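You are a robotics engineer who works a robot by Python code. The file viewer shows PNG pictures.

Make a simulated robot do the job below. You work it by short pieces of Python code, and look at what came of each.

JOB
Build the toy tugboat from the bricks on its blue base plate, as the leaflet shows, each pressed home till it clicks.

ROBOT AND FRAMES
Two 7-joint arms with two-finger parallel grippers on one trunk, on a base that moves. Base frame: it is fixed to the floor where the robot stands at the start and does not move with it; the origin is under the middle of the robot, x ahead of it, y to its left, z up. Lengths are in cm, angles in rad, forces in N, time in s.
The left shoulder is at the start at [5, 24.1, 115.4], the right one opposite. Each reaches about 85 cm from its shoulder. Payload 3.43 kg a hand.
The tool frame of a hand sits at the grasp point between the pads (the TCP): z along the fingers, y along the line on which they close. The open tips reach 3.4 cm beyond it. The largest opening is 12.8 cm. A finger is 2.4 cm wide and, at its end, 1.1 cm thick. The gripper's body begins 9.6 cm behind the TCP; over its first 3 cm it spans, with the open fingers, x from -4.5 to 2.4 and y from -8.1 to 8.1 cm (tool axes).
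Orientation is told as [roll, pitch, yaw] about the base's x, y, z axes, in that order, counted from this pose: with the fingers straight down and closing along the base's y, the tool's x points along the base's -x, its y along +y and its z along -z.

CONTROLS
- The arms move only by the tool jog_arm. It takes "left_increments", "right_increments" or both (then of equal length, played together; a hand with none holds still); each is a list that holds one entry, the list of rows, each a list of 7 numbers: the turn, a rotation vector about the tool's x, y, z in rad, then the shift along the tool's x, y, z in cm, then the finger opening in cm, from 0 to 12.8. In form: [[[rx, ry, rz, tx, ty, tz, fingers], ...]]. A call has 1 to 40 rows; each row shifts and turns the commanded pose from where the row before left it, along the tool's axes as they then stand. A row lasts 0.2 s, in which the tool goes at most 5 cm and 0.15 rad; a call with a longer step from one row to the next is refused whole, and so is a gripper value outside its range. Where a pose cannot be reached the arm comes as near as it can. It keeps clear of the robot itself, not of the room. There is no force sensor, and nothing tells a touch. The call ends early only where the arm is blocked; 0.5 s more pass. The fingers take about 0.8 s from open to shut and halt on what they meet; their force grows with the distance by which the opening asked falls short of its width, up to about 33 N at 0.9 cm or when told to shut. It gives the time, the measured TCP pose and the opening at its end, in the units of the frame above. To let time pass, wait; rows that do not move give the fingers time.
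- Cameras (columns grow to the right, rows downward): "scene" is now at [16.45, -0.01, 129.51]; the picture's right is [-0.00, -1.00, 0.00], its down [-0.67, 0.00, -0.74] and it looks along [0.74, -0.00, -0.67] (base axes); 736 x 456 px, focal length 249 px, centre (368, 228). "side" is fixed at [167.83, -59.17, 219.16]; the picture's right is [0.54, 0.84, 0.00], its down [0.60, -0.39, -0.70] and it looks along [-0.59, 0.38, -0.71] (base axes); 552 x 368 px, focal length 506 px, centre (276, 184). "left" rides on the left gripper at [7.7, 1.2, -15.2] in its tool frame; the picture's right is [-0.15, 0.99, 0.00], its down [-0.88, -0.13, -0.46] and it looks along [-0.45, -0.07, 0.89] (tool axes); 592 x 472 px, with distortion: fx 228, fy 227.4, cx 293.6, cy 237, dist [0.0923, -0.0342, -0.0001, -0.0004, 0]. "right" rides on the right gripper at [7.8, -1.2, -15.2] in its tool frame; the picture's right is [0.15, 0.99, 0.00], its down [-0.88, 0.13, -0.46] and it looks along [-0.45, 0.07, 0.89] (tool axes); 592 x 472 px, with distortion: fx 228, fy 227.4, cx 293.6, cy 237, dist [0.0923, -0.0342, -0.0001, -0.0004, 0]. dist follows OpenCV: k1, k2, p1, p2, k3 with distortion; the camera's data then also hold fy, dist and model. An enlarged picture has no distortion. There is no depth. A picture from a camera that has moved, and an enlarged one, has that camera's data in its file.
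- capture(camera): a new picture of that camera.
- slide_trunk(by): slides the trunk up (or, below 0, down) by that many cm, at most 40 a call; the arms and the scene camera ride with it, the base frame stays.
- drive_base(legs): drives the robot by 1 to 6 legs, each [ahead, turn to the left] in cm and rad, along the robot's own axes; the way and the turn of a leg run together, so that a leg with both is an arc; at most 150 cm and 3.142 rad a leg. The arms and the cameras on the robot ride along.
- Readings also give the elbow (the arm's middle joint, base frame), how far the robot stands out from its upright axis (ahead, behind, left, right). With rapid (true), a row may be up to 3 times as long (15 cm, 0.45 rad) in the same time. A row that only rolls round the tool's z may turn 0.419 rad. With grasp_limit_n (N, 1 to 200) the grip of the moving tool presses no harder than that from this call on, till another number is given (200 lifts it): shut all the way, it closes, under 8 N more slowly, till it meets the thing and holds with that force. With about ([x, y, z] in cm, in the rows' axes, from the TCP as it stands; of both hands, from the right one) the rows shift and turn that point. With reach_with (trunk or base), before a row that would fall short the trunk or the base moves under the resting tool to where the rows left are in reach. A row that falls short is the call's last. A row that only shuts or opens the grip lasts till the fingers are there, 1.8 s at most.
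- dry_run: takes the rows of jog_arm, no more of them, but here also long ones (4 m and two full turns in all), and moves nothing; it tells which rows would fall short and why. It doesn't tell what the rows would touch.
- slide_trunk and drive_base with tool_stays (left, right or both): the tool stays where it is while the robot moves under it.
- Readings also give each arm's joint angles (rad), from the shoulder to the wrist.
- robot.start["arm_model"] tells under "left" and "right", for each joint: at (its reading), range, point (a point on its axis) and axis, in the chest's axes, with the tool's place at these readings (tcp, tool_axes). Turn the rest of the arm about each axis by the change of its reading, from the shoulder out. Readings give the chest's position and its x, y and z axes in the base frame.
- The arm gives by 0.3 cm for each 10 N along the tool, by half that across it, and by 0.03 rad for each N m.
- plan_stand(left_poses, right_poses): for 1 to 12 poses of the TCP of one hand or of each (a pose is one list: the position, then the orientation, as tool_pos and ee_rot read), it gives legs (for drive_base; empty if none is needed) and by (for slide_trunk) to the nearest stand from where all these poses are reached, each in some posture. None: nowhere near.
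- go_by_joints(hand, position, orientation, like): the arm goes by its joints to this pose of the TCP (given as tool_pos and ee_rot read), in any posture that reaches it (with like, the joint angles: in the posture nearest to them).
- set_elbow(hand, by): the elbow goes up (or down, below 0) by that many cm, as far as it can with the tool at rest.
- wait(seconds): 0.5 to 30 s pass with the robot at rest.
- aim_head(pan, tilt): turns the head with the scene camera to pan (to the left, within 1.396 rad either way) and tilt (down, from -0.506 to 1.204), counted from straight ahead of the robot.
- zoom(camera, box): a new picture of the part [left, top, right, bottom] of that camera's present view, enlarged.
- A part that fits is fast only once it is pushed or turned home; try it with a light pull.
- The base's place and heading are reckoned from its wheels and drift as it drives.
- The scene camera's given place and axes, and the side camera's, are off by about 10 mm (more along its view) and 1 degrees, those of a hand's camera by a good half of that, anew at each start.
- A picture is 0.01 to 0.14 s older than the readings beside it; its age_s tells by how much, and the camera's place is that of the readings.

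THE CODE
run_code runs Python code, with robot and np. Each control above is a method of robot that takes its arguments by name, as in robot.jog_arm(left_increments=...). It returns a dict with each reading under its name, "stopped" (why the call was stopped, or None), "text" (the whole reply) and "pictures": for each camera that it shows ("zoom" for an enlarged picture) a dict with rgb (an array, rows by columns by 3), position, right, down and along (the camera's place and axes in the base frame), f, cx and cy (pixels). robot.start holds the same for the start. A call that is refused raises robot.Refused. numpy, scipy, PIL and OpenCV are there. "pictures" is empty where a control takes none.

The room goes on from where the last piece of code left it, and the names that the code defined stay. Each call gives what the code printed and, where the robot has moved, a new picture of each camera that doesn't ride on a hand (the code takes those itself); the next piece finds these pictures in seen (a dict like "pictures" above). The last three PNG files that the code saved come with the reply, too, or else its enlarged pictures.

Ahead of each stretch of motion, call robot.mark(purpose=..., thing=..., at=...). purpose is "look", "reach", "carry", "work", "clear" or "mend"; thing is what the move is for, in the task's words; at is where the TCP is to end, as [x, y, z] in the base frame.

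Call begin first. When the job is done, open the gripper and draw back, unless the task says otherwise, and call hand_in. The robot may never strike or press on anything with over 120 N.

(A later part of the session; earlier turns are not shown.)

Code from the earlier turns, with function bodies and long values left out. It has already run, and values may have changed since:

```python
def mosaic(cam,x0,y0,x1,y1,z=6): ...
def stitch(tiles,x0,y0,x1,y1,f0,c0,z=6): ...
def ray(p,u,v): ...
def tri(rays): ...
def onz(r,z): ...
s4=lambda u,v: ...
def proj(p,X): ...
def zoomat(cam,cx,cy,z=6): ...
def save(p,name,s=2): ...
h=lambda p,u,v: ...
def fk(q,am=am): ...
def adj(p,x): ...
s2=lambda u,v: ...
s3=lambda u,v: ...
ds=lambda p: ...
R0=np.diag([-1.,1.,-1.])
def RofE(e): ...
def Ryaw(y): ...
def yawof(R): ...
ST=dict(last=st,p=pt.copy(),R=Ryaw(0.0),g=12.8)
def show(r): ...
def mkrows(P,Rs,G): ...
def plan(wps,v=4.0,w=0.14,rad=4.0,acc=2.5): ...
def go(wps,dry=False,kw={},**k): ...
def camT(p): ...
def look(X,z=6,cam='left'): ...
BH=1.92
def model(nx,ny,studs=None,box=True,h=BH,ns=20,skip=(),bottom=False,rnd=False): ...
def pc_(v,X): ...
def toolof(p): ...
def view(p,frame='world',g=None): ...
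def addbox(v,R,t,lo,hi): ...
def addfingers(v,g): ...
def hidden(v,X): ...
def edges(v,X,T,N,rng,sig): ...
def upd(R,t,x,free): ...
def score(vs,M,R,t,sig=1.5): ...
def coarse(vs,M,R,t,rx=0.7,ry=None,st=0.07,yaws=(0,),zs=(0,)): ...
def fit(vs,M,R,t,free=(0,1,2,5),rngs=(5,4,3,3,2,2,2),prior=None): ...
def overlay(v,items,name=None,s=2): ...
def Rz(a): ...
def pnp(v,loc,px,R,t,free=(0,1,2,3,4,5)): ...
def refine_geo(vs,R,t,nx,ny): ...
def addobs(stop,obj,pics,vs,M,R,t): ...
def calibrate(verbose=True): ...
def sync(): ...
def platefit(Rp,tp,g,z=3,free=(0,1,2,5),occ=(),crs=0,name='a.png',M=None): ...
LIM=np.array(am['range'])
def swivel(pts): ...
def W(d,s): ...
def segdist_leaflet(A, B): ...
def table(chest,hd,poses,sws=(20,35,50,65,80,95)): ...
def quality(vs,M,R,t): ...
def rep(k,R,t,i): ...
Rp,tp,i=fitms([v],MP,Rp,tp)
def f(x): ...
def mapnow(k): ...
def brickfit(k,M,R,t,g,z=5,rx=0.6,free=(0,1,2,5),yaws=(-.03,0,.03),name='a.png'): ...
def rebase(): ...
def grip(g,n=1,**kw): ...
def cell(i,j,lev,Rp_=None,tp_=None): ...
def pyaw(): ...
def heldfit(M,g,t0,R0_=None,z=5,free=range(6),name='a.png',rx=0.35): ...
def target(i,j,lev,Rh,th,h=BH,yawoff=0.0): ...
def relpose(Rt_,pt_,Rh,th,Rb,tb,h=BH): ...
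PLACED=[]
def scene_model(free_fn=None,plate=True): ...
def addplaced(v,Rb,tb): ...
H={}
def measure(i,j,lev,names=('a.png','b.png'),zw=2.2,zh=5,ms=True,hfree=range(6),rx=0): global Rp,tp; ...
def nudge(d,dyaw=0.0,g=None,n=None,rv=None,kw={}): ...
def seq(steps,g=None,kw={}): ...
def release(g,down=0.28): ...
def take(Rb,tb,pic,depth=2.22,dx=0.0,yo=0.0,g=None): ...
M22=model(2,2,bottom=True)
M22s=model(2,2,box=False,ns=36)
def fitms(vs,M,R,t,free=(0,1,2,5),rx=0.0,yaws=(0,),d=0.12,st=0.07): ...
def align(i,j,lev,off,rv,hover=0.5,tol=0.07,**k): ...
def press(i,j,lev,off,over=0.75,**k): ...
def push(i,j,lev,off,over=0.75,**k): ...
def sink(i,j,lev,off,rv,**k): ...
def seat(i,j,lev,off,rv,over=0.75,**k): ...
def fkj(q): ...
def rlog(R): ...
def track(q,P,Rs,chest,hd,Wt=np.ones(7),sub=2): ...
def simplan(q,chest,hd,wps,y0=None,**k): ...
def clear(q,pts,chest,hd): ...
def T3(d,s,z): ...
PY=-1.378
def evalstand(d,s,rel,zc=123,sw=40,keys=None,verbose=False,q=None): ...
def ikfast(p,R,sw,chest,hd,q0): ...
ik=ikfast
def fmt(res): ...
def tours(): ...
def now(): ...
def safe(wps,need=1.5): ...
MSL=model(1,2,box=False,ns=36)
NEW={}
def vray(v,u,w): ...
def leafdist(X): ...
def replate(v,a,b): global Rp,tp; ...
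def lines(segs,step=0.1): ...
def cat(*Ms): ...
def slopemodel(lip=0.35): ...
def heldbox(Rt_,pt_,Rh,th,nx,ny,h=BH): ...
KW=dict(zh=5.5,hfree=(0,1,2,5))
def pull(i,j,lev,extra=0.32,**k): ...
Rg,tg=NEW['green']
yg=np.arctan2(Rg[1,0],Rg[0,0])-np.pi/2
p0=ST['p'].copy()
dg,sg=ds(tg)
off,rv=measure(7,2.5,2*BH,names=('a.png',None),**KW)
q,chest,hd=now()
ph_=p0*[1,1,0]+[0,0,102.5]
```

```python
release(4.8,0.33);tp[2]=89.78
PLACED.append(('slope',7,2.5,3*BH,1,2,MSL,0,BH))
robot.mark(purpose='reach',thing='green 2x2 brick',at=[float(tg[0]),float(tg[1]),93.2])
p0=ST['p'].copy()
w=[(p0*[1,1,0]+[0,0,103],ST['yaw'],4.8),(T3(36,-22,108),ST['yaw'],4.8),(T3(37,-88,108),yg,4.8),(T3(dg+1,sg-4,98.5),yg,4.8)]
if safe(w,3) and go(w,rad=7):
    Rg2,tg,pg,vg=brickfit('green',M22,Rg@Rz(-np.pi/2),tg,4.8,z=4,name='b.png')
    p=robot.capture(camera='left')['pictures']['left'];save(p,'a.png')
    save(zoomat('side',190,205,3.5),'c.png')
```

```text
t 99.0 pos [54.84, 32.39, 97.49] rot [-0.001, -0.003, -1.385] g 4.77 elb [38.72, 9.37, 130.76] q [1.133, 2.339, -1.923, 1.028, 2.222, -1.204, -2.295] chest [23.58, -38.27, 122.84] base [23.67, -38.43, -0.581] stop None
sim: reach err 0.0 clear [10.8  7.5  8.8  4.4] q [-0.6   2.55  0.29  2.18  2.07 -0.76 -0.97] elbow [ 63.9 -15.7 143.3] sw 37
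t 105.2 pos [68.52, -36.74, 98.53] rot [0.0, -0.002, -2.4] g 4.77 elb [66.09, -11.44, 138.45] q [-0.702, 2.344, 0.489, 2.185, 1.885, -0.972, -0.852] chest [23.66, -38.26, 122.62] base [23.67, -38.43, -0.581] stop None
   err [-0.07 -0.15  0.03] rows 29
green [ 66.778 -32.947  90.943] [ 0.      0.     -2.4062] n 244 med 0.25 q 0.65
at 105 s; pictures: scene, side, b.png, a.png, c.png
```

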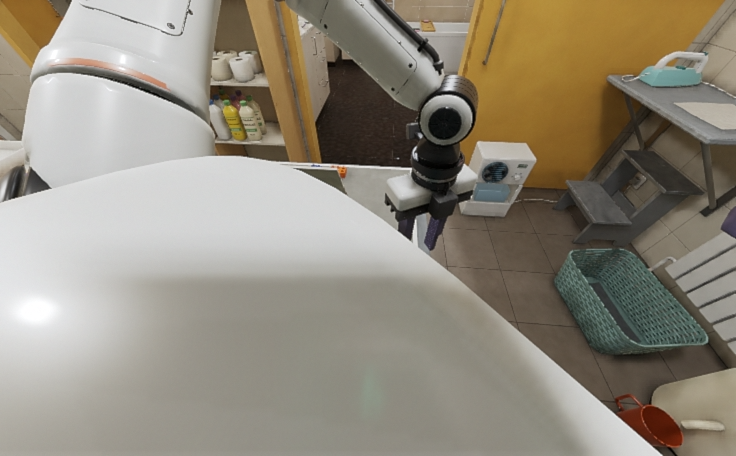

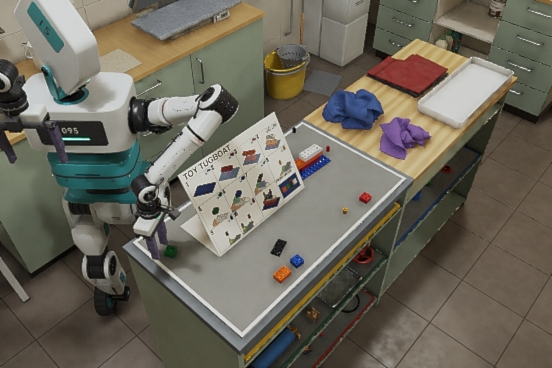

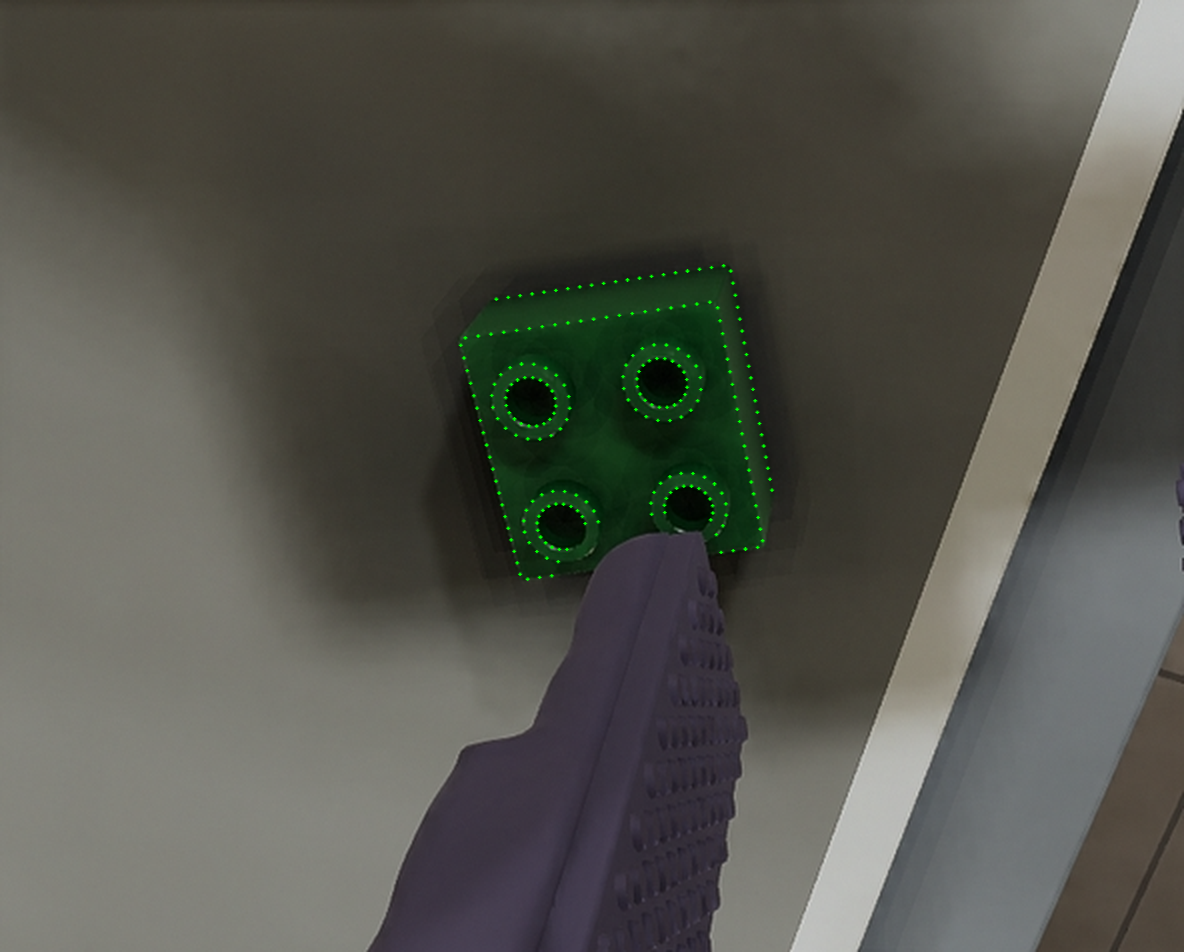

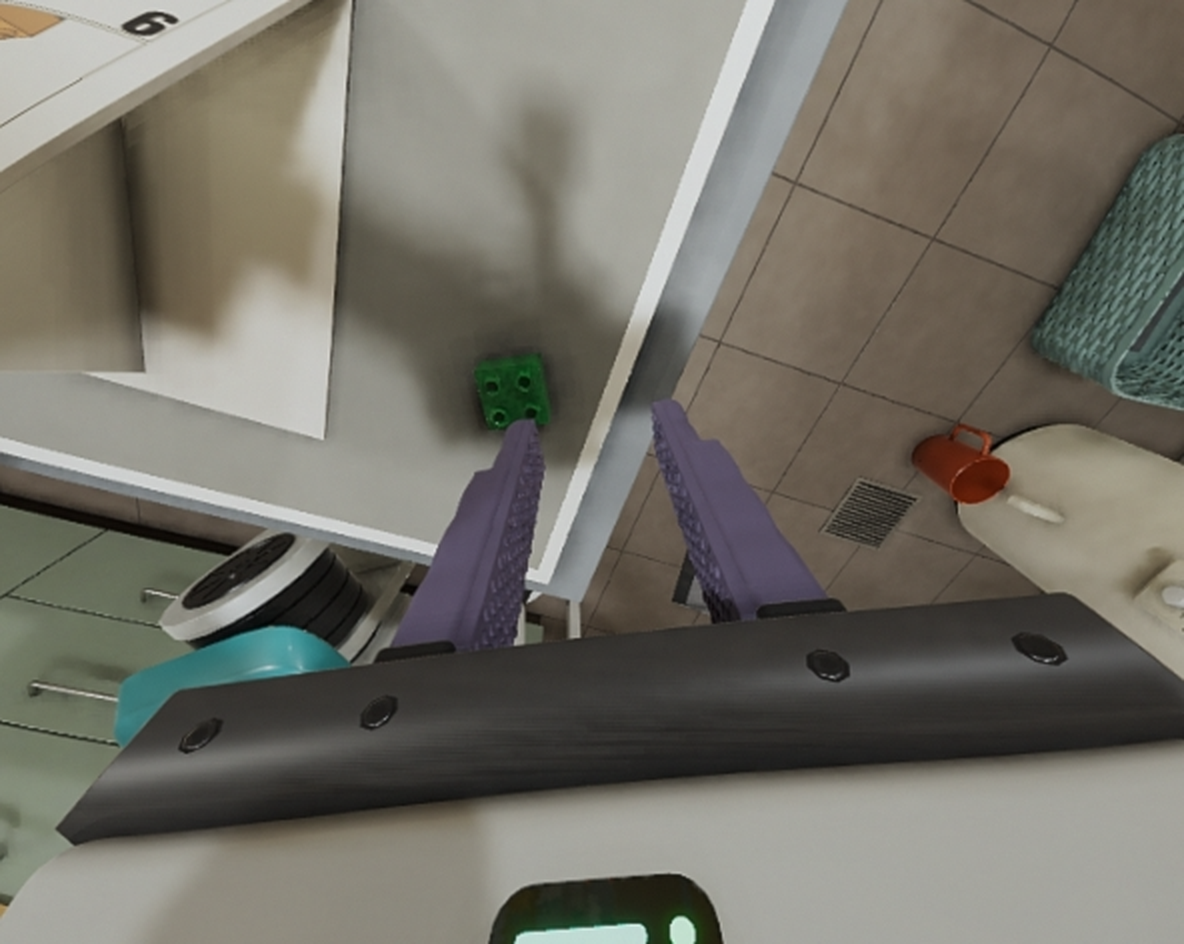

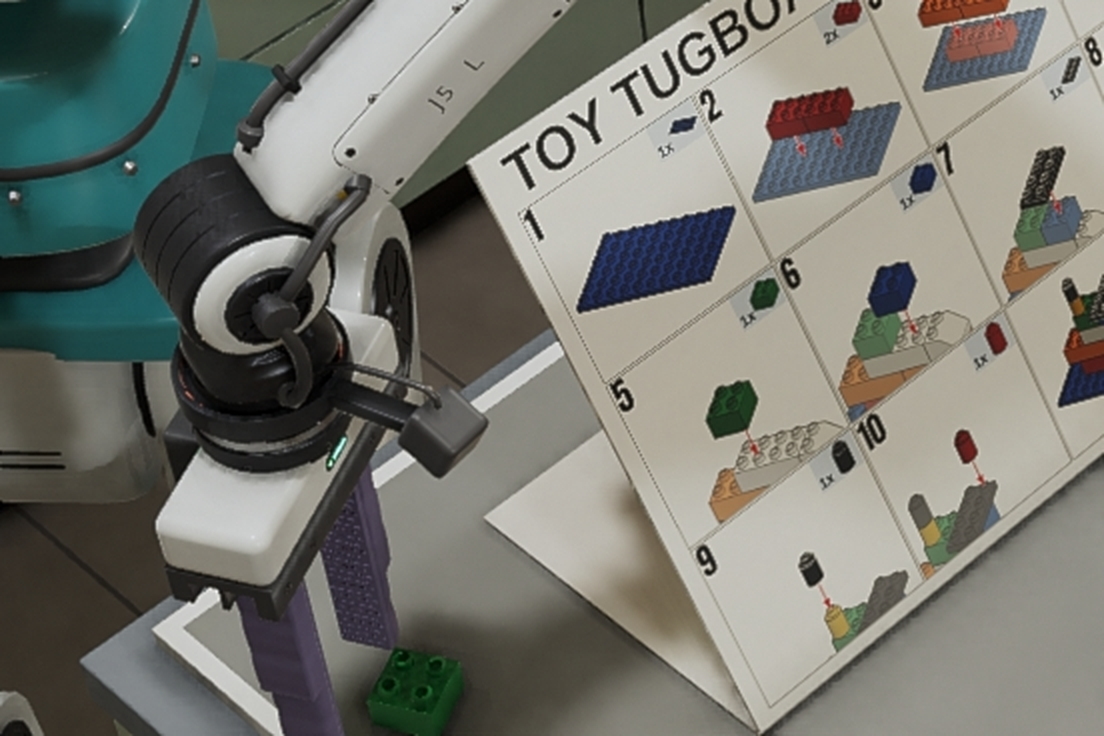

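```python
q,chest,hd=now();print(np.degrees(swivel(fkj(q)[2])))
pout=ST['p'].copy();PT_=cell(3.5,2.5,0)*[1,1,0]
path=[([tg[0],tg[1],95.6],yg),([tg[0],tg[1],93.2],yg),([tg[0],tg[1],95.6],yg),(pout,yg),(T3(37,-88,108),yg),(T3(36,-22,108),PY),(PT_+[0,0,104],PY),(PT_+[0,0,99.7],PY)]
for sw in (None,45,40,37):
    qq=q
    if sw:
        qq,e,pts=ik(ST['p'],Ryaw(yg),np.radians(sw),chest,hd,q)
        if e>0.3: print(sw,'noIK');continue
    o=simplan(qq,chest,hd,path,y0=yg);C=np.array([clear(a,b,chest,hd) for a,b,_ in o])
    print(sw,'ez %.1f'%(fkj(qq)[2][3][2]+chest[2]),'err %.1f'%max(x[2] for x in o),C.min(0).round(1),[ds(o[k][1][5]).round().tolist() for k in C.argmin(0)],'end sw %.0f'%np.degrees(swivel(fkj(o[-1][0])[2])),o[-1][0].round(2))
```

```text
51.80095154412503
None ez 138.5 err 2.0 [-2.  -3.5  3.6  2.9] [[37.0, -55.0], [37.0, -55.0], [16.0, -83.0], [16.0, -84.0]] end sw 125 [-1.11  0.66  1.78  1.39  1.09 -1.96 -2.03]
45 ez 140.8 err 0.0 [8.6 3.6 3.6 2.9] [[37.0, -69.0], [16.0, -83.0], [16.0, -83.0], [16.0, -83.0]] end sw 55 [ 1.09  2.5  -1.75  1.39  2.07 -1.2  -2.03]
40 ez 142.4 err 0.0 [10.4  3.9  3.6  2.9] [[37.0, -70.0], [16.0, -83.0], [16.0, -83.0], [16.0, -83.0]] end sw 51 [ 1.03  2.49 -1.78  1.39  2.14 -1.16 -2.06]
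37 ez 143.2 err 0.0 [11.   4.1  3.6  2.9] [[37.0, -86.0], [16.0, -83.0], [16.0, -83.0], [16.0, -83.0]] end sw 48 [ 0.99  2.48 -1.79  1.39  2.18 -1.13 -2.08]
at 105 s; pictures: none, as the robot has not moved
```

```python
r=robot.set_elbow(hand='left',by=4.0);show(r);ST['last']=r
Rg2,tg,pg,vg=brickfit('green',M22,Rg2,tg,4.8,z=4,name=None,rx=0.3)
def take2(Rb,tb,pic,depth=2.22,above=2.5,dx=0.0,yo=0.0,g=None,kw={}):
    """like take, but from beside and above, in one curve"""
    Rt_,pt_=toolof(pic);g=ST['g'] if g is None else g
    dy=np.arctan2(Rb[1,0],Rb[0,0])+yo-yawof(Rt_);dy=(dy+np.pi)%(2*np.pi)-np.pi
    goal=ST['p']+(tb+Rb@[dx,0,0]+[0,0,depth]-pt_);R=Rz(dy)@ST['R']
    w=[(goal+[0,0,above],R,g),(goal,R,g)]
    if not safe([(a,ST['yaw']+dy) for a,_,_ in w],2.5): return None
    P,Rs,G,yy=plan(w,v=1.8,rad=0.6,acc=1.5)
    rows=mkrows(list(P)+[goal],Rs+[R],G+[0.0])
    d=robot.dry_run(left_increments=[rows]);assert 'every row' in d['text'],d['text']
    r=robot.jog_arm(left_increments=[rows],**kw);ST.update(p=goal,R=R,g=0.0,last=r,yaw=ST['yaw']+dy);show(r);return r
if take2(Rg2,tg,pg):
    Rh,th,ph,vh=heldfit(M22,3.2,[0,0,2.2],z=6,name='b.png',free=(0,1,2,5))
    save(zoomat('side',190,205,3.5),'c.png')
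```

```text
t 106.0 pos [68.55, -36.75, 98.55] rot [0.0, -0.003, -2.4] g 4.77 elb [64.53, -14.68, 142.48] q [-0.611, 2.503, 0.33, 2.183, 2.028, -0.803, -0.941] chest [23.64, -38.28, 122.66] base [23.67, -38.43, -0.581] stop None
green [ 66.581 -33.011  91.022] [ 0.      0.     -2.4084] n 242 med 0.25 q 0.66
sim: reach err 0.0 clear [11.7  3.3  3.4  2.9] q [-0.67  2.51  0.17  2.29  1.78 -0.61 -0.79] elbow [ 65.5 -15.2 141.1] sw 35
t 108.5 pos [66.44, -33.05, 93.27] rot [-0.001, -0.004, -2.41] g 3.01 elb [66.48, -11.27, 137.74] q [-0.737, 2.323, 0.311, 2.292, 1.667, -0.806, -0.749] chest [23.62, -38.27, 122.67] base [23.67, -38.43, -0.581] stop None
held [-0.018 -0.013  2.209] rot [0.     0.     0.0051] 246 0.27 0.58
at 109 s; pictures: scene, side, b.png, c.png
```

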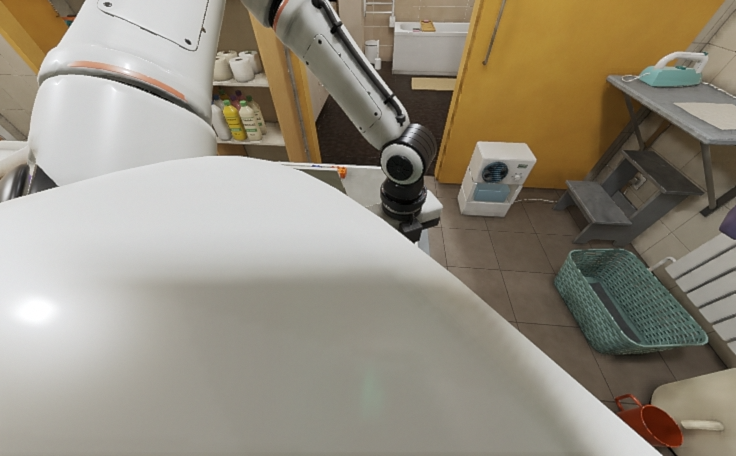

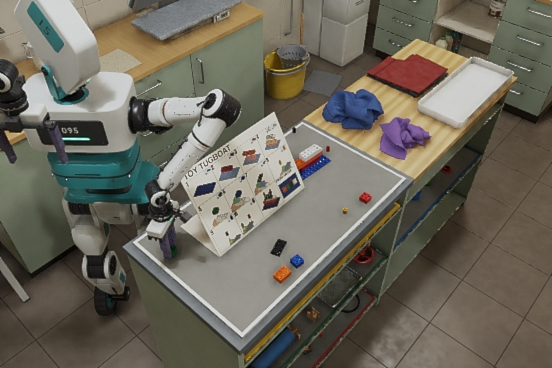

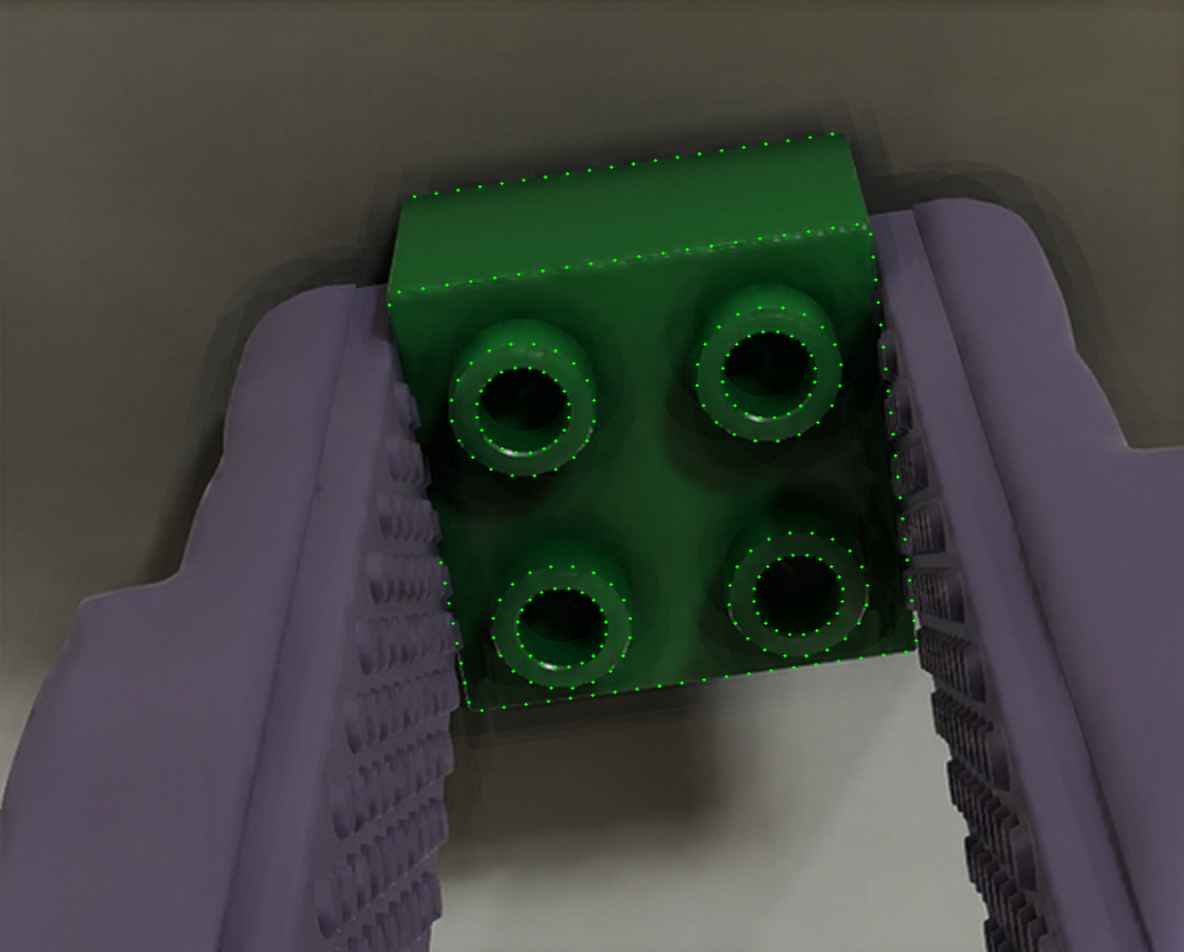

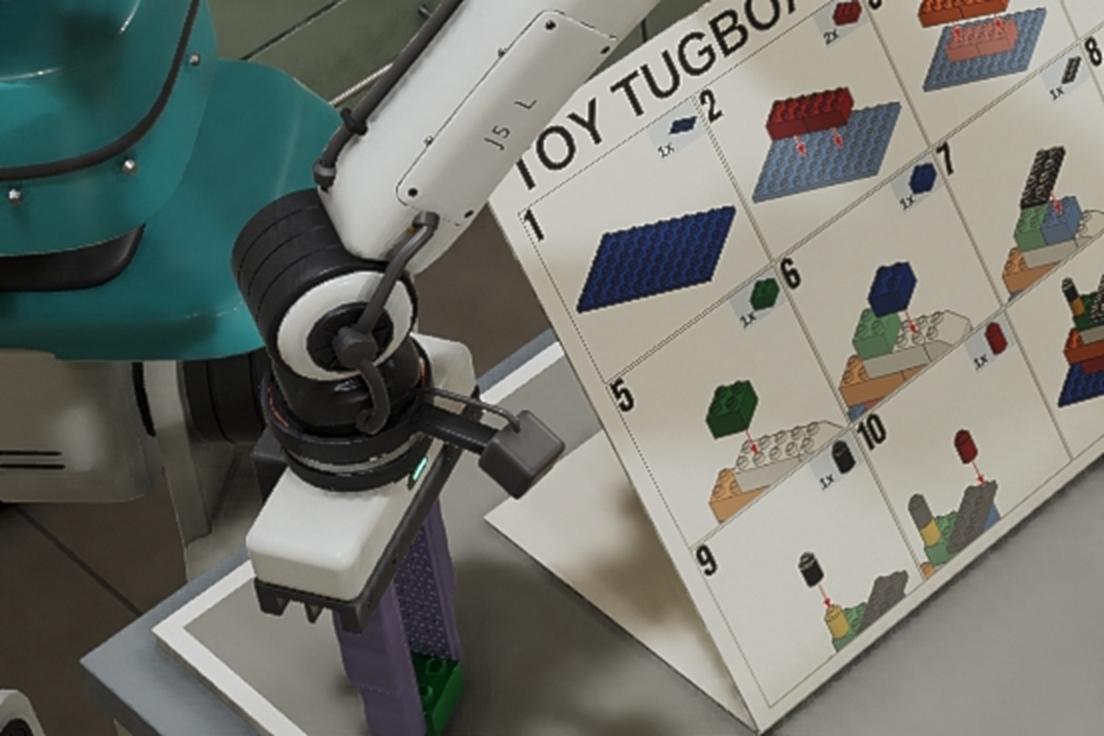

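```python
Q2=[2.33]
def track(q,P,Rs,chest,hd,Wt=np.ones(7),sub=2):
    Rb=Rz(hd);q=np.array(q,float);out=[]
    for p,R in zip(P,Rs):
        pl=Rb.T@(p-chest);Rl=Rb.T@R
        for it in range(14):
            L=LIM.copy()
            if q[0]<0.3: L[1,1]=max(Q2[0],min(q[1]-0.01,L[1,1]))
            pp,RR,pts,J=fkj(q);e=np.r_[(pl-pp)/30,rlog(Rl@RR.T)];n=np.linalg.norm(e)
            if n<1e-3: break
            if n>0.04: e*=0.04/n
            w=1/Wt.copy();fx=np.zeros(7)
            for k in range(4):
                dq=fx+w*(J.T@np.linalg.solve((J*w)@J.T+1e-4*np.eye(6),e-J@fx));bad=((q+dq<L[:,0]-1e-9)|(q+dq>L[:,1]+1e-9))&(w>0)
                if not bad.any(): break
                w[bad]=0;fx[bad]=(np.clip(q+dq,L[:,0],L[:,1])-q)[bad]
            q=np.clip(q+dq,L[:,0],L[:,1])
        pp,RR,pts,J=fkj(q);out.append((q.copy(),pts@Rb.T+chest,np.linalg.norm(pl-pp)+30*np.linalg.norm(rlog(Rl@RR.T))))
    return out
q,chest,hd=now()
o=simplan([1.133,2.339,-1.923,1.028,2.222,-1.204,-2.295],chest,hd,[(a,b) for a,b,_ in w],y0=PY);print('check',o[-1][0].round(2),'real [-0.702 2.344 0.489 2.185 1.885 -0.972 -0.852]')
p0=ST['p'].copy()
for q2 in (2.33,2.25):
  Q2[0]=q2
  for d1,hz,ymid in ((37,108,yg),(37,112,yg),(33,112,yg),(33,116,yg),(40,112,yg),(33,112,PY),(37,108,PY),(37,112,PY)):
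    path=[(p0+[0,0,2.4],yg),(T3(dg+1,sg-4,98.5),yg),(T3(d1,-88,hz),ymid),(T3(d1,-22,hz),PY),(PT_+[0,0,104],PY),(PT_+[0,0,99.7],PY)]
    o=simplan(q,chest,hd,path,y0=yg);C=np.array([clear(a,b,chest,hd) for a,b,_ in o])
    print(q2,d1,hz,round(ymid,1),'err %.1f'%max(x[2] for x in o),C.min(0).round(1),[ds(o[k][1][5]).round().tolist() for k in C.argmin(0)],'end sw %.0f'%np.degrees(swivel(fkj(o[-1][0])[2])),'min q2 %.2f'%min(x[0][1] for x in o))
Q2[0]=2.33
```

```text
check [-0.71  2.33  0.5   2.18  1.87 -0.98 -0.85] real [-0.702 2.344 0.489 2.185 1.885 -0.972 -0.852]
2.33 37 108 -2.4 err 1.7 [-2.  -3.5  3.6  3. ] [[37.0, -55.0], [37.0, -55.0], [15.0, -83.0], [16.0, -84.0]] end sw 125 min q2 0.66
2.33 37 112 -2.4 err 5.3 [-1.3 -2.8  3.6  3. ] [[37.0, -50.0], [37.0, -50.0], [15.0, -83.0], [16.0, -84.0]] end sw 125 min q2 0.66
2.33 33 112 -2.4 err 0.0 [4.4 3.2 3.6 3. ] [[33.0, -68.0], [15.0, -83.0], [15.0, -83.0], [16.0, -84.0]] end sw 71 min q2 1.68
2.33 33 116 -2.4 err 0.0 [4.5 3.2 3.6 3. ] [[33.0, -67.0], [15.0, -83.0], [15.0, -83.0], [16.0, -84.0]] end sw 83 min q2 1.68
2.33 40 112 -2.4 err 6.1 [-4.9 -5.2  3.6  3. ] [[25.0, -22.0], [25.0, -22.0], [15.0, -83.0], [16.0, -84.0]] end sw -139 min q2 1.08
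2.33 33 112 -1.4 err 0.0 [6.8 3.2 3.6 3. ] [[33.0, -68.0], [15.0, -83.0], [15.0, -83.0], [16.0, -84.0]] end sw 74 min q2 1.79
2.33 37 108 -1.4 err 0.0 [6.4 3.2 3.6 3. ] [[37.0, -68.0], [15.0, -83.0], [15.0, -83.0], [16.0, -84.0]] end sw 62 min q2 1.78
2.33 37 112 -1.4 err 0.0 [4.2 3.2 3.6 3. ] [[37.0, -67.0], [15.0, -83.0], [15.0, -83.0], [16.0, -84.0]] end sw 73 min q2 1.67
2.25 37 108 -2.4 err 1.7 [-2.  -3.5  3.6  3. ] [[37.0, -55.0], [37.0, -55.0], [15.0, -83.0], [16.0, -84.0]] end sw 125 min q2 0.66
2.25 37 112 -2.4 err 5.3 [-1.3 -2.8  3.6  3. ] [[37.0, -50.0], [37.0, -50.0], [15.0, -83.0], [16.0, -84.0]] end sw 125 min q2 0.66
2.25 33 112 -2.4 err 7.0 [-1.4 -2.9  3.6  3. ] [[33.0, -56.0], [33.0, -56.0], [15.0, -83.0], [16.0, -84.0]] end sw 125 min q2 0.66
2.25 33 116 -2.4 err 0.0 [4.5 3.2 3.6 3. ] [[33.0, -68.0], [15.0, -83.0], [15.0, -83.0], [16.0, -84.0]] end sw 83 min q2 1.67
2.25 40 112 -2.4 err 6.1 [-4.9 -5.2  3.6  3. ] [[25.0, -22.0], [25.0, -22.0], [15.0, -83.0], [16.0, -84.0]] end sw -139 min q2 1.08
2.25 33 112 -1.4 err 7.0 [-1.4 -2.9  3.6  3. ] [[33.0, -56.0], [33.0, -56.0], [15.0, -83.0], [16.0, -84.0]] end sw 125 min q2 0.66
2.25 37 108 -1.4 err 1.7 [-2.1 -3.6  3.6  3. ] [[37.0, -55.0], [37.0, -55.0], [15.0, -83.0], [16.0, -84.0]] end sw 125 min q2 0.66
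2.25 37 112 -1.4 err 5.3 [-1.3 -2.8  3.6  3. ] [[37.0, -50.0], [37.0, -50.0], [15.0, -83.0], [16.0, -84.0]] end sw 125 min q2 0.66
at 109 s; pictures: none, as the robot has not moved
```

```python
for q2 in (2.33,2.27):
  Q2[0]=q2
  for s1 in (-80,-74,-68):
    path=[(p0+[0,0,2.4],yg),(T3(dg+1,sg-4,98.5),yg),(T3(36,-88,106),-1.6),(T3(37,s1,107),PY)]
    o=simplan(q,chest,hd,path,y0=yg);C=np.array([clear(a,b,chest,hd) for a,b,_ in o]);q1=o[-1][0];sw0=np.degrees(swivel(fkj(q1)[2]))
    print(q2,s1,'first',C.min(0).round(1),'sw %.0f ez %.1f'%(sw0,o[-1][1][3][2]),q1.round(2))
    for dsw in (0,10,20,30):
        qq,e,pts=ik(path[-1][0],Ryaw(PY),np.radians(sw0-dsw),chest,hd,q1)
        if e>0.3: continue
        o=simplan(qq,chest,hd,[(T3(36,-22,107),PY),(PT_+[0,0,104],PY),(PT_+[0,0,99.7],PY)],y0=PY);C=np.array([clear(a,b,chest,hd) for a,b,_ in o])
        print('     ez %.1f q2 %.2f'%(pts[3][2],qq[1]),'err %.1f'%max(x[2] for x in o),C.min(0).round(1),'end sw %.0f'%np.degrees(swivel(fkj(o[-1][0])[2])),'min q2 %.2f'%min(x[0][1] for x in o))
Q2[0]=2.33
```

```text
2.33 -80 first [10.2  3.2  3.6  3. ] sw 57 ez 137.5 [-0.52  2.18  0.3   1.55  2.12 -1.3  -0.63]
     ez 137.5 q2 2.18 err 0.0 [8.7 6.3 7.9 3.9] end sw 57 min q2 1.90
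     ez 140.2 q2 2.30 err 0.0 [10.8  6.7  7.9  3.9] end sw 50 min q2 2.08
     ez 142.5 q2 2.42 err 0.0 [11.1  6.9  7.9  3.9] end sw 44 min q2 2.09
     ez 144.3 q2 2.54 err 0.0 [11.2  7.1  7.9  3.9] end sw 40 min q2 2.09
2.33 -74 first [9.6 3.2 3.6 3. ] sw 65 ez 135.3 [-0.28  2.02  0.14  1.64  2.   -1.39 -0.67]
     ez 135.3 q2 2.02 err 0.0 [8.6 6.3 7.9 3.9] end sw 57 min q2 1.90
     ez 138.4 q2 2.15 err 0.0 [10.7  6.6  7.9  3.9] end sw 52 min q2 2.08
     ez 141.2 q2 2.27 err 0.0 [11.   6.8  7.9  3.9] end sw 46 min q2 2.09
     ez 143.5 q2 2.39 err 0.0 [11.2  7.   7.9  3.9] end sw 41 min q2 2.09
2.33 -68 first [8.5 3.2 3.6 3. ] sw 74 ez 132.4 [ 0.13  1.9  -0.18  1.68  1.89 -1.49 -0.74]
     ez 132.4 q2 1.90 err 0.0 [8.7 6.3 7.9 3.9] end sw 58 min q2 1.90
     ez 135.8 q2 2.02 err 0.0 [10.6  6.5  7.9  3.9] end sw 54 min q2 2.02
     ez 139.0 q2 2.14 err 0.0 [10.8  6.7  7.9  3.9] end sw 49 min q2 2.08
     ez 141.8 q2 2.27 err 0.0 [11.1  6.9  7.9  3.9] end sw 43 min q2 2.09
2.27 -80 first [9.2 3.2 3.6 3. ] sw 64 ez 135.3 [-0.58  2.1   0.44  1.55  2.02 -1.38 -0.59]
     ez 135.3 q2 2.10 err 1.6 [-3.  -4.5  7.9  3.9] end sw 125 min q2 0.66
     ez 138.3 q2 2.21 err 0.0 [9.9 6.4 7.9 3.9] end sw 55 min q2 1.98
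     ez 140.9 q2 2.33 err 0.0 [10.9  6.7  7.9  3.9] end sw 49 min q2 2.08
     ez 143.0 q2 2.45 err 0.0 [11.1  6.9  7.9  3.9] end sw 44 min q2 2.09
2.27 -74 first [7.8 3.2 3.6 3. ] sw 75 ez 132.0 [-0.35  1.9   0.32  1.64  1.88 -1.5  -0.63]
     ez 132.0 q2 1.90 err 1.6 [-3.  -4.5  7.9  3.9] end sw 125 min q2 0.66
     ez 135.4 q2 2.02 err 0.0 [8.7 6.3 7.9 3.9] end sw 57 min q2 1.91
     ez 138.5 q2 2.15 err 0.0 [10.7  6.6  7.9  3.9] end sw 52 min q2 2.08
     ez 141.3 q2 2.27 err 0.0 [11.   6.8  7.9  3.9] end sw 46 min q2 2.09
2.27 -68 first [0.9 1.4 3.6 3. ] sw 103 ez 121.9 [ 0.07  1.53  0.22  1.68  1.56 -1.87 -0.69]
     ez 121.9 q2 1.53 err 1.6 [-3.  -4.5  7.9  3.9] end sw 125 min q2 0.66
     ez 125.5 q2 1.66 err 0.0 [5.7 5.9 7.9 3.9] end sw 61 min q2 1.75
     ez 129.2 q2 1.78 err 0.0 [6.7 6.2 7.9 3.9] end sw 60 min q2 1.80
     ez 132.8 q2 1.91 err 0.0 [8.9 6.3 7.9 3.9] end sw 57 min q2 1.91
at 109 s; pictures: none, as the robot has not moved
```

```python
H.clear();H.update(name='green 2x2 brick',M=M22s,R=Rh,t=th,nx=2,ny=2,h=BH,yo=0)
pT,RT=target(3.5,2.5,3*BH+0.9,R0,th)
robot.mark(purpose='carry',thing=H['name'],at=list(map(float,pT-[0,0,.9])))
w=[(p0+[0,0,2.2],ST['yaw'],0),(T3(dg+1,sg-4,98.5),ST['yaw'],0),(T3(36,-88,106),-1.6,0),(T3(37,-80,107),pyaw(),0)]
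if safe(w,2.8) and go(w,rad=5,v=3.5):
    w=[(T3(36,-22,107),pyaw(),0),(pT*[1,1,0]+[0,0,104],pyaw(),0),(pT,pyaw(),0)]
    safe(w);print(np.degrees(swivel(fkj(now()[0])[2])))
```

```text
sim: reach err 0.0 clear [10.2  3.2  3.6  3. ] q [-0.52  2.18  0.3   1.55  2.11 -1.31 -0.65] elbow [ 63.9  -5.9 137.4] sw 57
t 111.6 pos [86.51, -24.36, 107.14] rot [0.001, -0.001, -1.397] g 3.01 elb [63.64, -5.95, 138.16] q [-0.504, 2.206, 0.257, 1.562, 2.149, -1.281, -0.665] chest [23.62, -38.27, 122.69] base [23.68, -38.43, -0.581] stop None
   err [-0.02  0.04  0.14] rows 13
sim: reach err 0.0 clear [9.7 7.  8.4 4.1] q [ 1.08  2.5  -1.73  1.38  2.06 -1.22 -2.05] elbow [ 34.5   7.5 133.5] sw 56
54.79305079304503
at 112 s; pictures: scene, side
```

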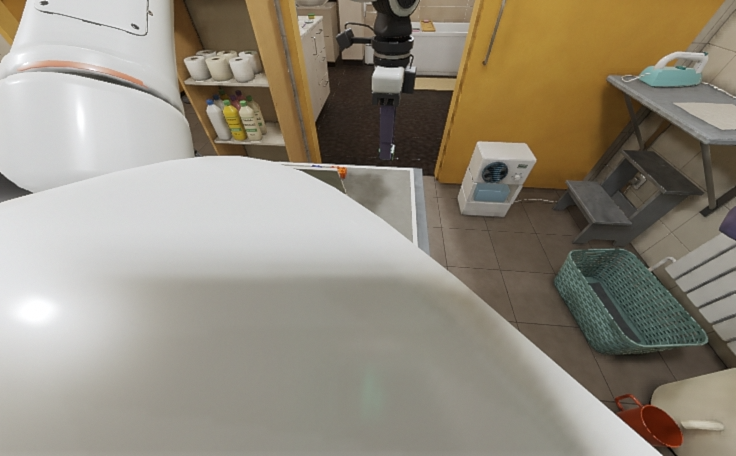

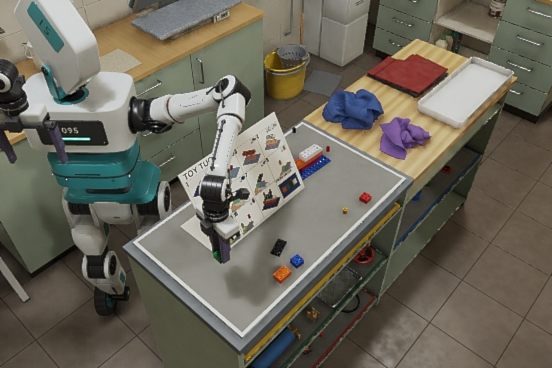

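```python
r=robot.set_elbow(hand='left',by=3.0);show(r);ST['last']=r
if safe(w,3) and go(w,rad=6):
    KW=dict(zh=5.0,hfree=(0,1,2,5))
    off,rv=measure(3.5,2.5,3*BH,**KW)
```

```text
t 112.3 pos [86.54, -24.4, 107.1] rot [0.001, 0.001, -1.397] g 3.01 elb [63.46, -8.34, 140.61] q [-0.473, 2.321, 0.11, 1.56, 2.292, -1.187, -0.742] chest [23.62, -38.29, 122.63] base [23.67, -38.43, -0.581] stop None
sim: reach err 0.0 clear [10.9  7.4  8.4  4.1] q [ 0.99  2.49 -1.77  1.38  2.17 -1.16 -2.09] elbow [ 35.8   7.  135.1] sw 49
t 116.9 pos [56.04, 26.13, 100.59] rot [0.001, 0.001, -1.397] g 3.01 elb [35.78, 7.21, 135.45] q [0.995, 2.491, -1.768, 1.389, 2.169, -1.159, -2.093] chest [23.62, -38.28, 122.68] base [23.67, -38.43, -0.581] stop None
   err [-0.02 -0.15  0.02] rows 21
held [-0.024 -0.015  2.241] [0.    0.    0.003] 288 0.6 | plate [55.72 27.89 89.63] [-0.002 -0.004  1.755] 1416 0.62
OFFSET [-0.115 -0.047  0.838] rot [ 0.0058  0.006  -0.0078]
at 117 s; pictures: scene, side, a.png, b.png
```

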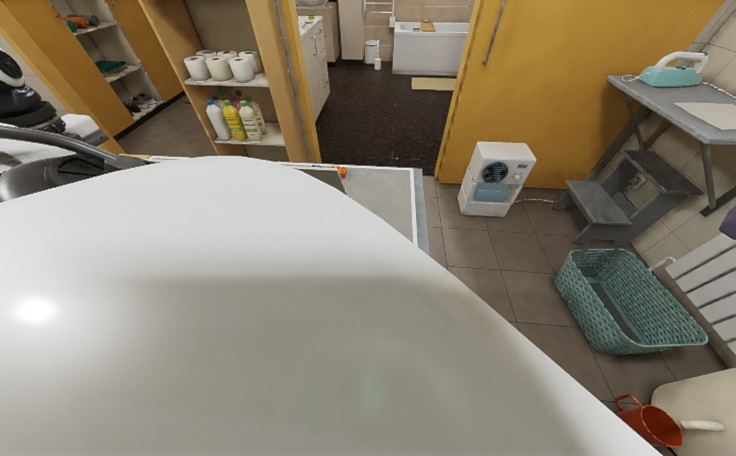

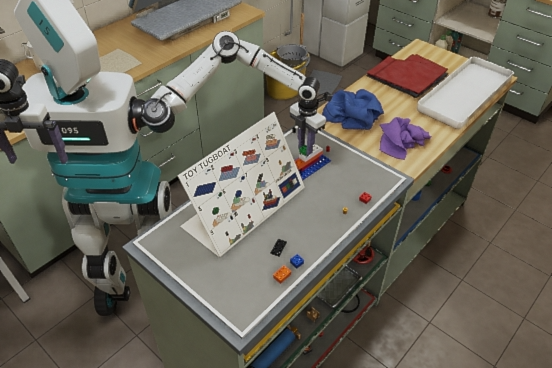

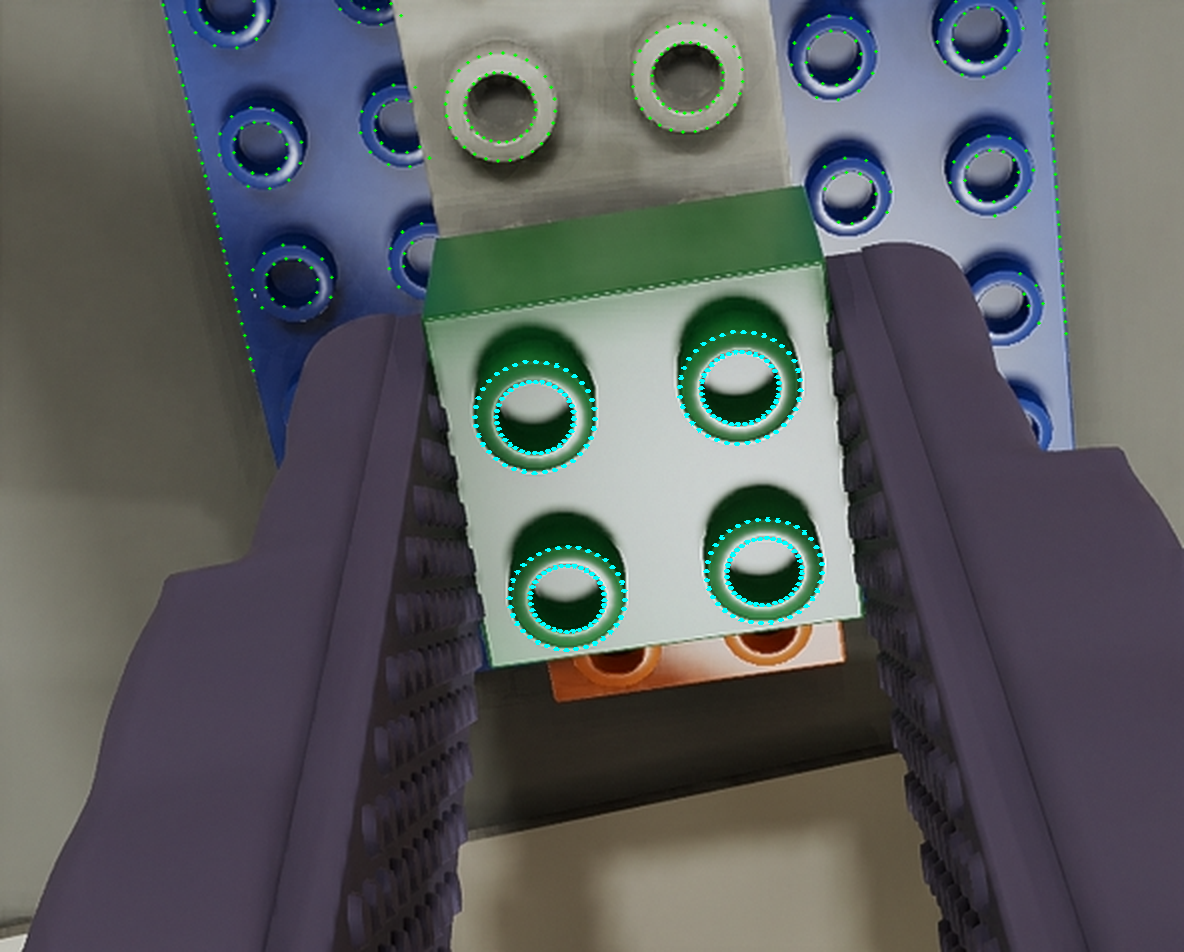

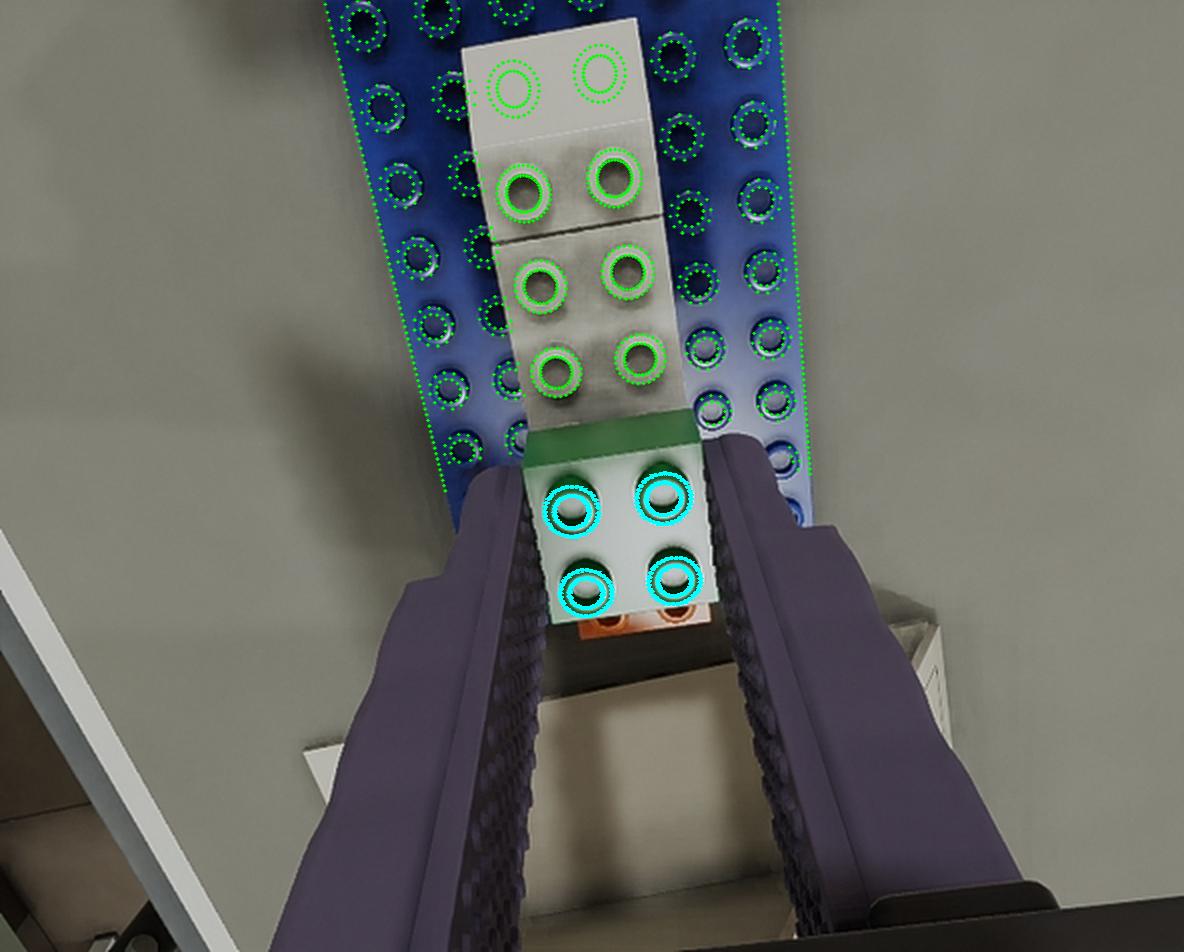

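```python
NUL=(np.zeros((0,3)),)*3
PLACED.append(('nose',8,2.5,2*BH+0.75,1,2,NUL,0,0.75))
off,rv=seat(3.5,2.5,3*BH,off,rv,over=0.75,**KW)
```

```text
t 117.4 pos [55.94, 26.33, 100.25] rot [-0.001, -0.004, -1.387] g 3.01 elb [35.7, 7.21, 135.03] q [1.002, 2.485, -1.778, 1.381, 2.169, -1.155, -2.091] chest [23.63, -38.25, 122.67] base [23.67, -38.43, -0.581] stop None
   err [-0.06 -0.06  0.02]
held [-0.028 -0.015  2.25 ] [0.    0.    0.003] 287 0.61 | plate [55.6  27.97 89.69] [-0.002 -0.006  1.755] 1487 0.66
OFFSET [0.099 0.002 0.517] rot [ 0.0056  0.0067 -0.0003]
t 118.1 pos [55.93, 26.32, 99.96] rot [-0.001, -0.002, -1.387] g 3.01 elb [36.18, 7.34, 134.99] q [1.002, 2.485, -1.78, 1.388, 2.166, -1.148, -2.084] chest [23.62, -38.28, 122.68] base [23.67, -38.43, -0.581] stop None
   err [-0.09  0.03 -0.08]
held [-0.027 -0.015  2.248] [0.    0.    0.003] 287 0.61 | plate [55.76 27.9  89.93] [-0.005 -0.004  1.757] 1463 0.67
OFFSET [-0.037  0.004  0.334] rot [ 0.006   0.0052 -0.0007]
t 119.1 pos [56.08, 26.22, 99.74] rot [0.003, -0.001, -1.387] g 3.01 elb [35.81, 7.36, 134.67] q [1.014, 2.478, -1.792, 1.384, 2.159, -1.14, -2.082] chest [23.59, -38.5, 122.72] base [23.67, -38.43, -0.581] stop None
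   err [ 0.06 -0.07  0.78]
held [-0.028 -0.015  2.251] [0.    0.    0.003] 287 0.6 | plate [55.69 27.73 89.81] [-0.002 -0.005  1.755] 1501 0.67
OFFSET [-0.038  0.005 -0.037] rot [0.0011 0.0031 0.0008]
at 119 s; pictures: scene, side, a.png
```

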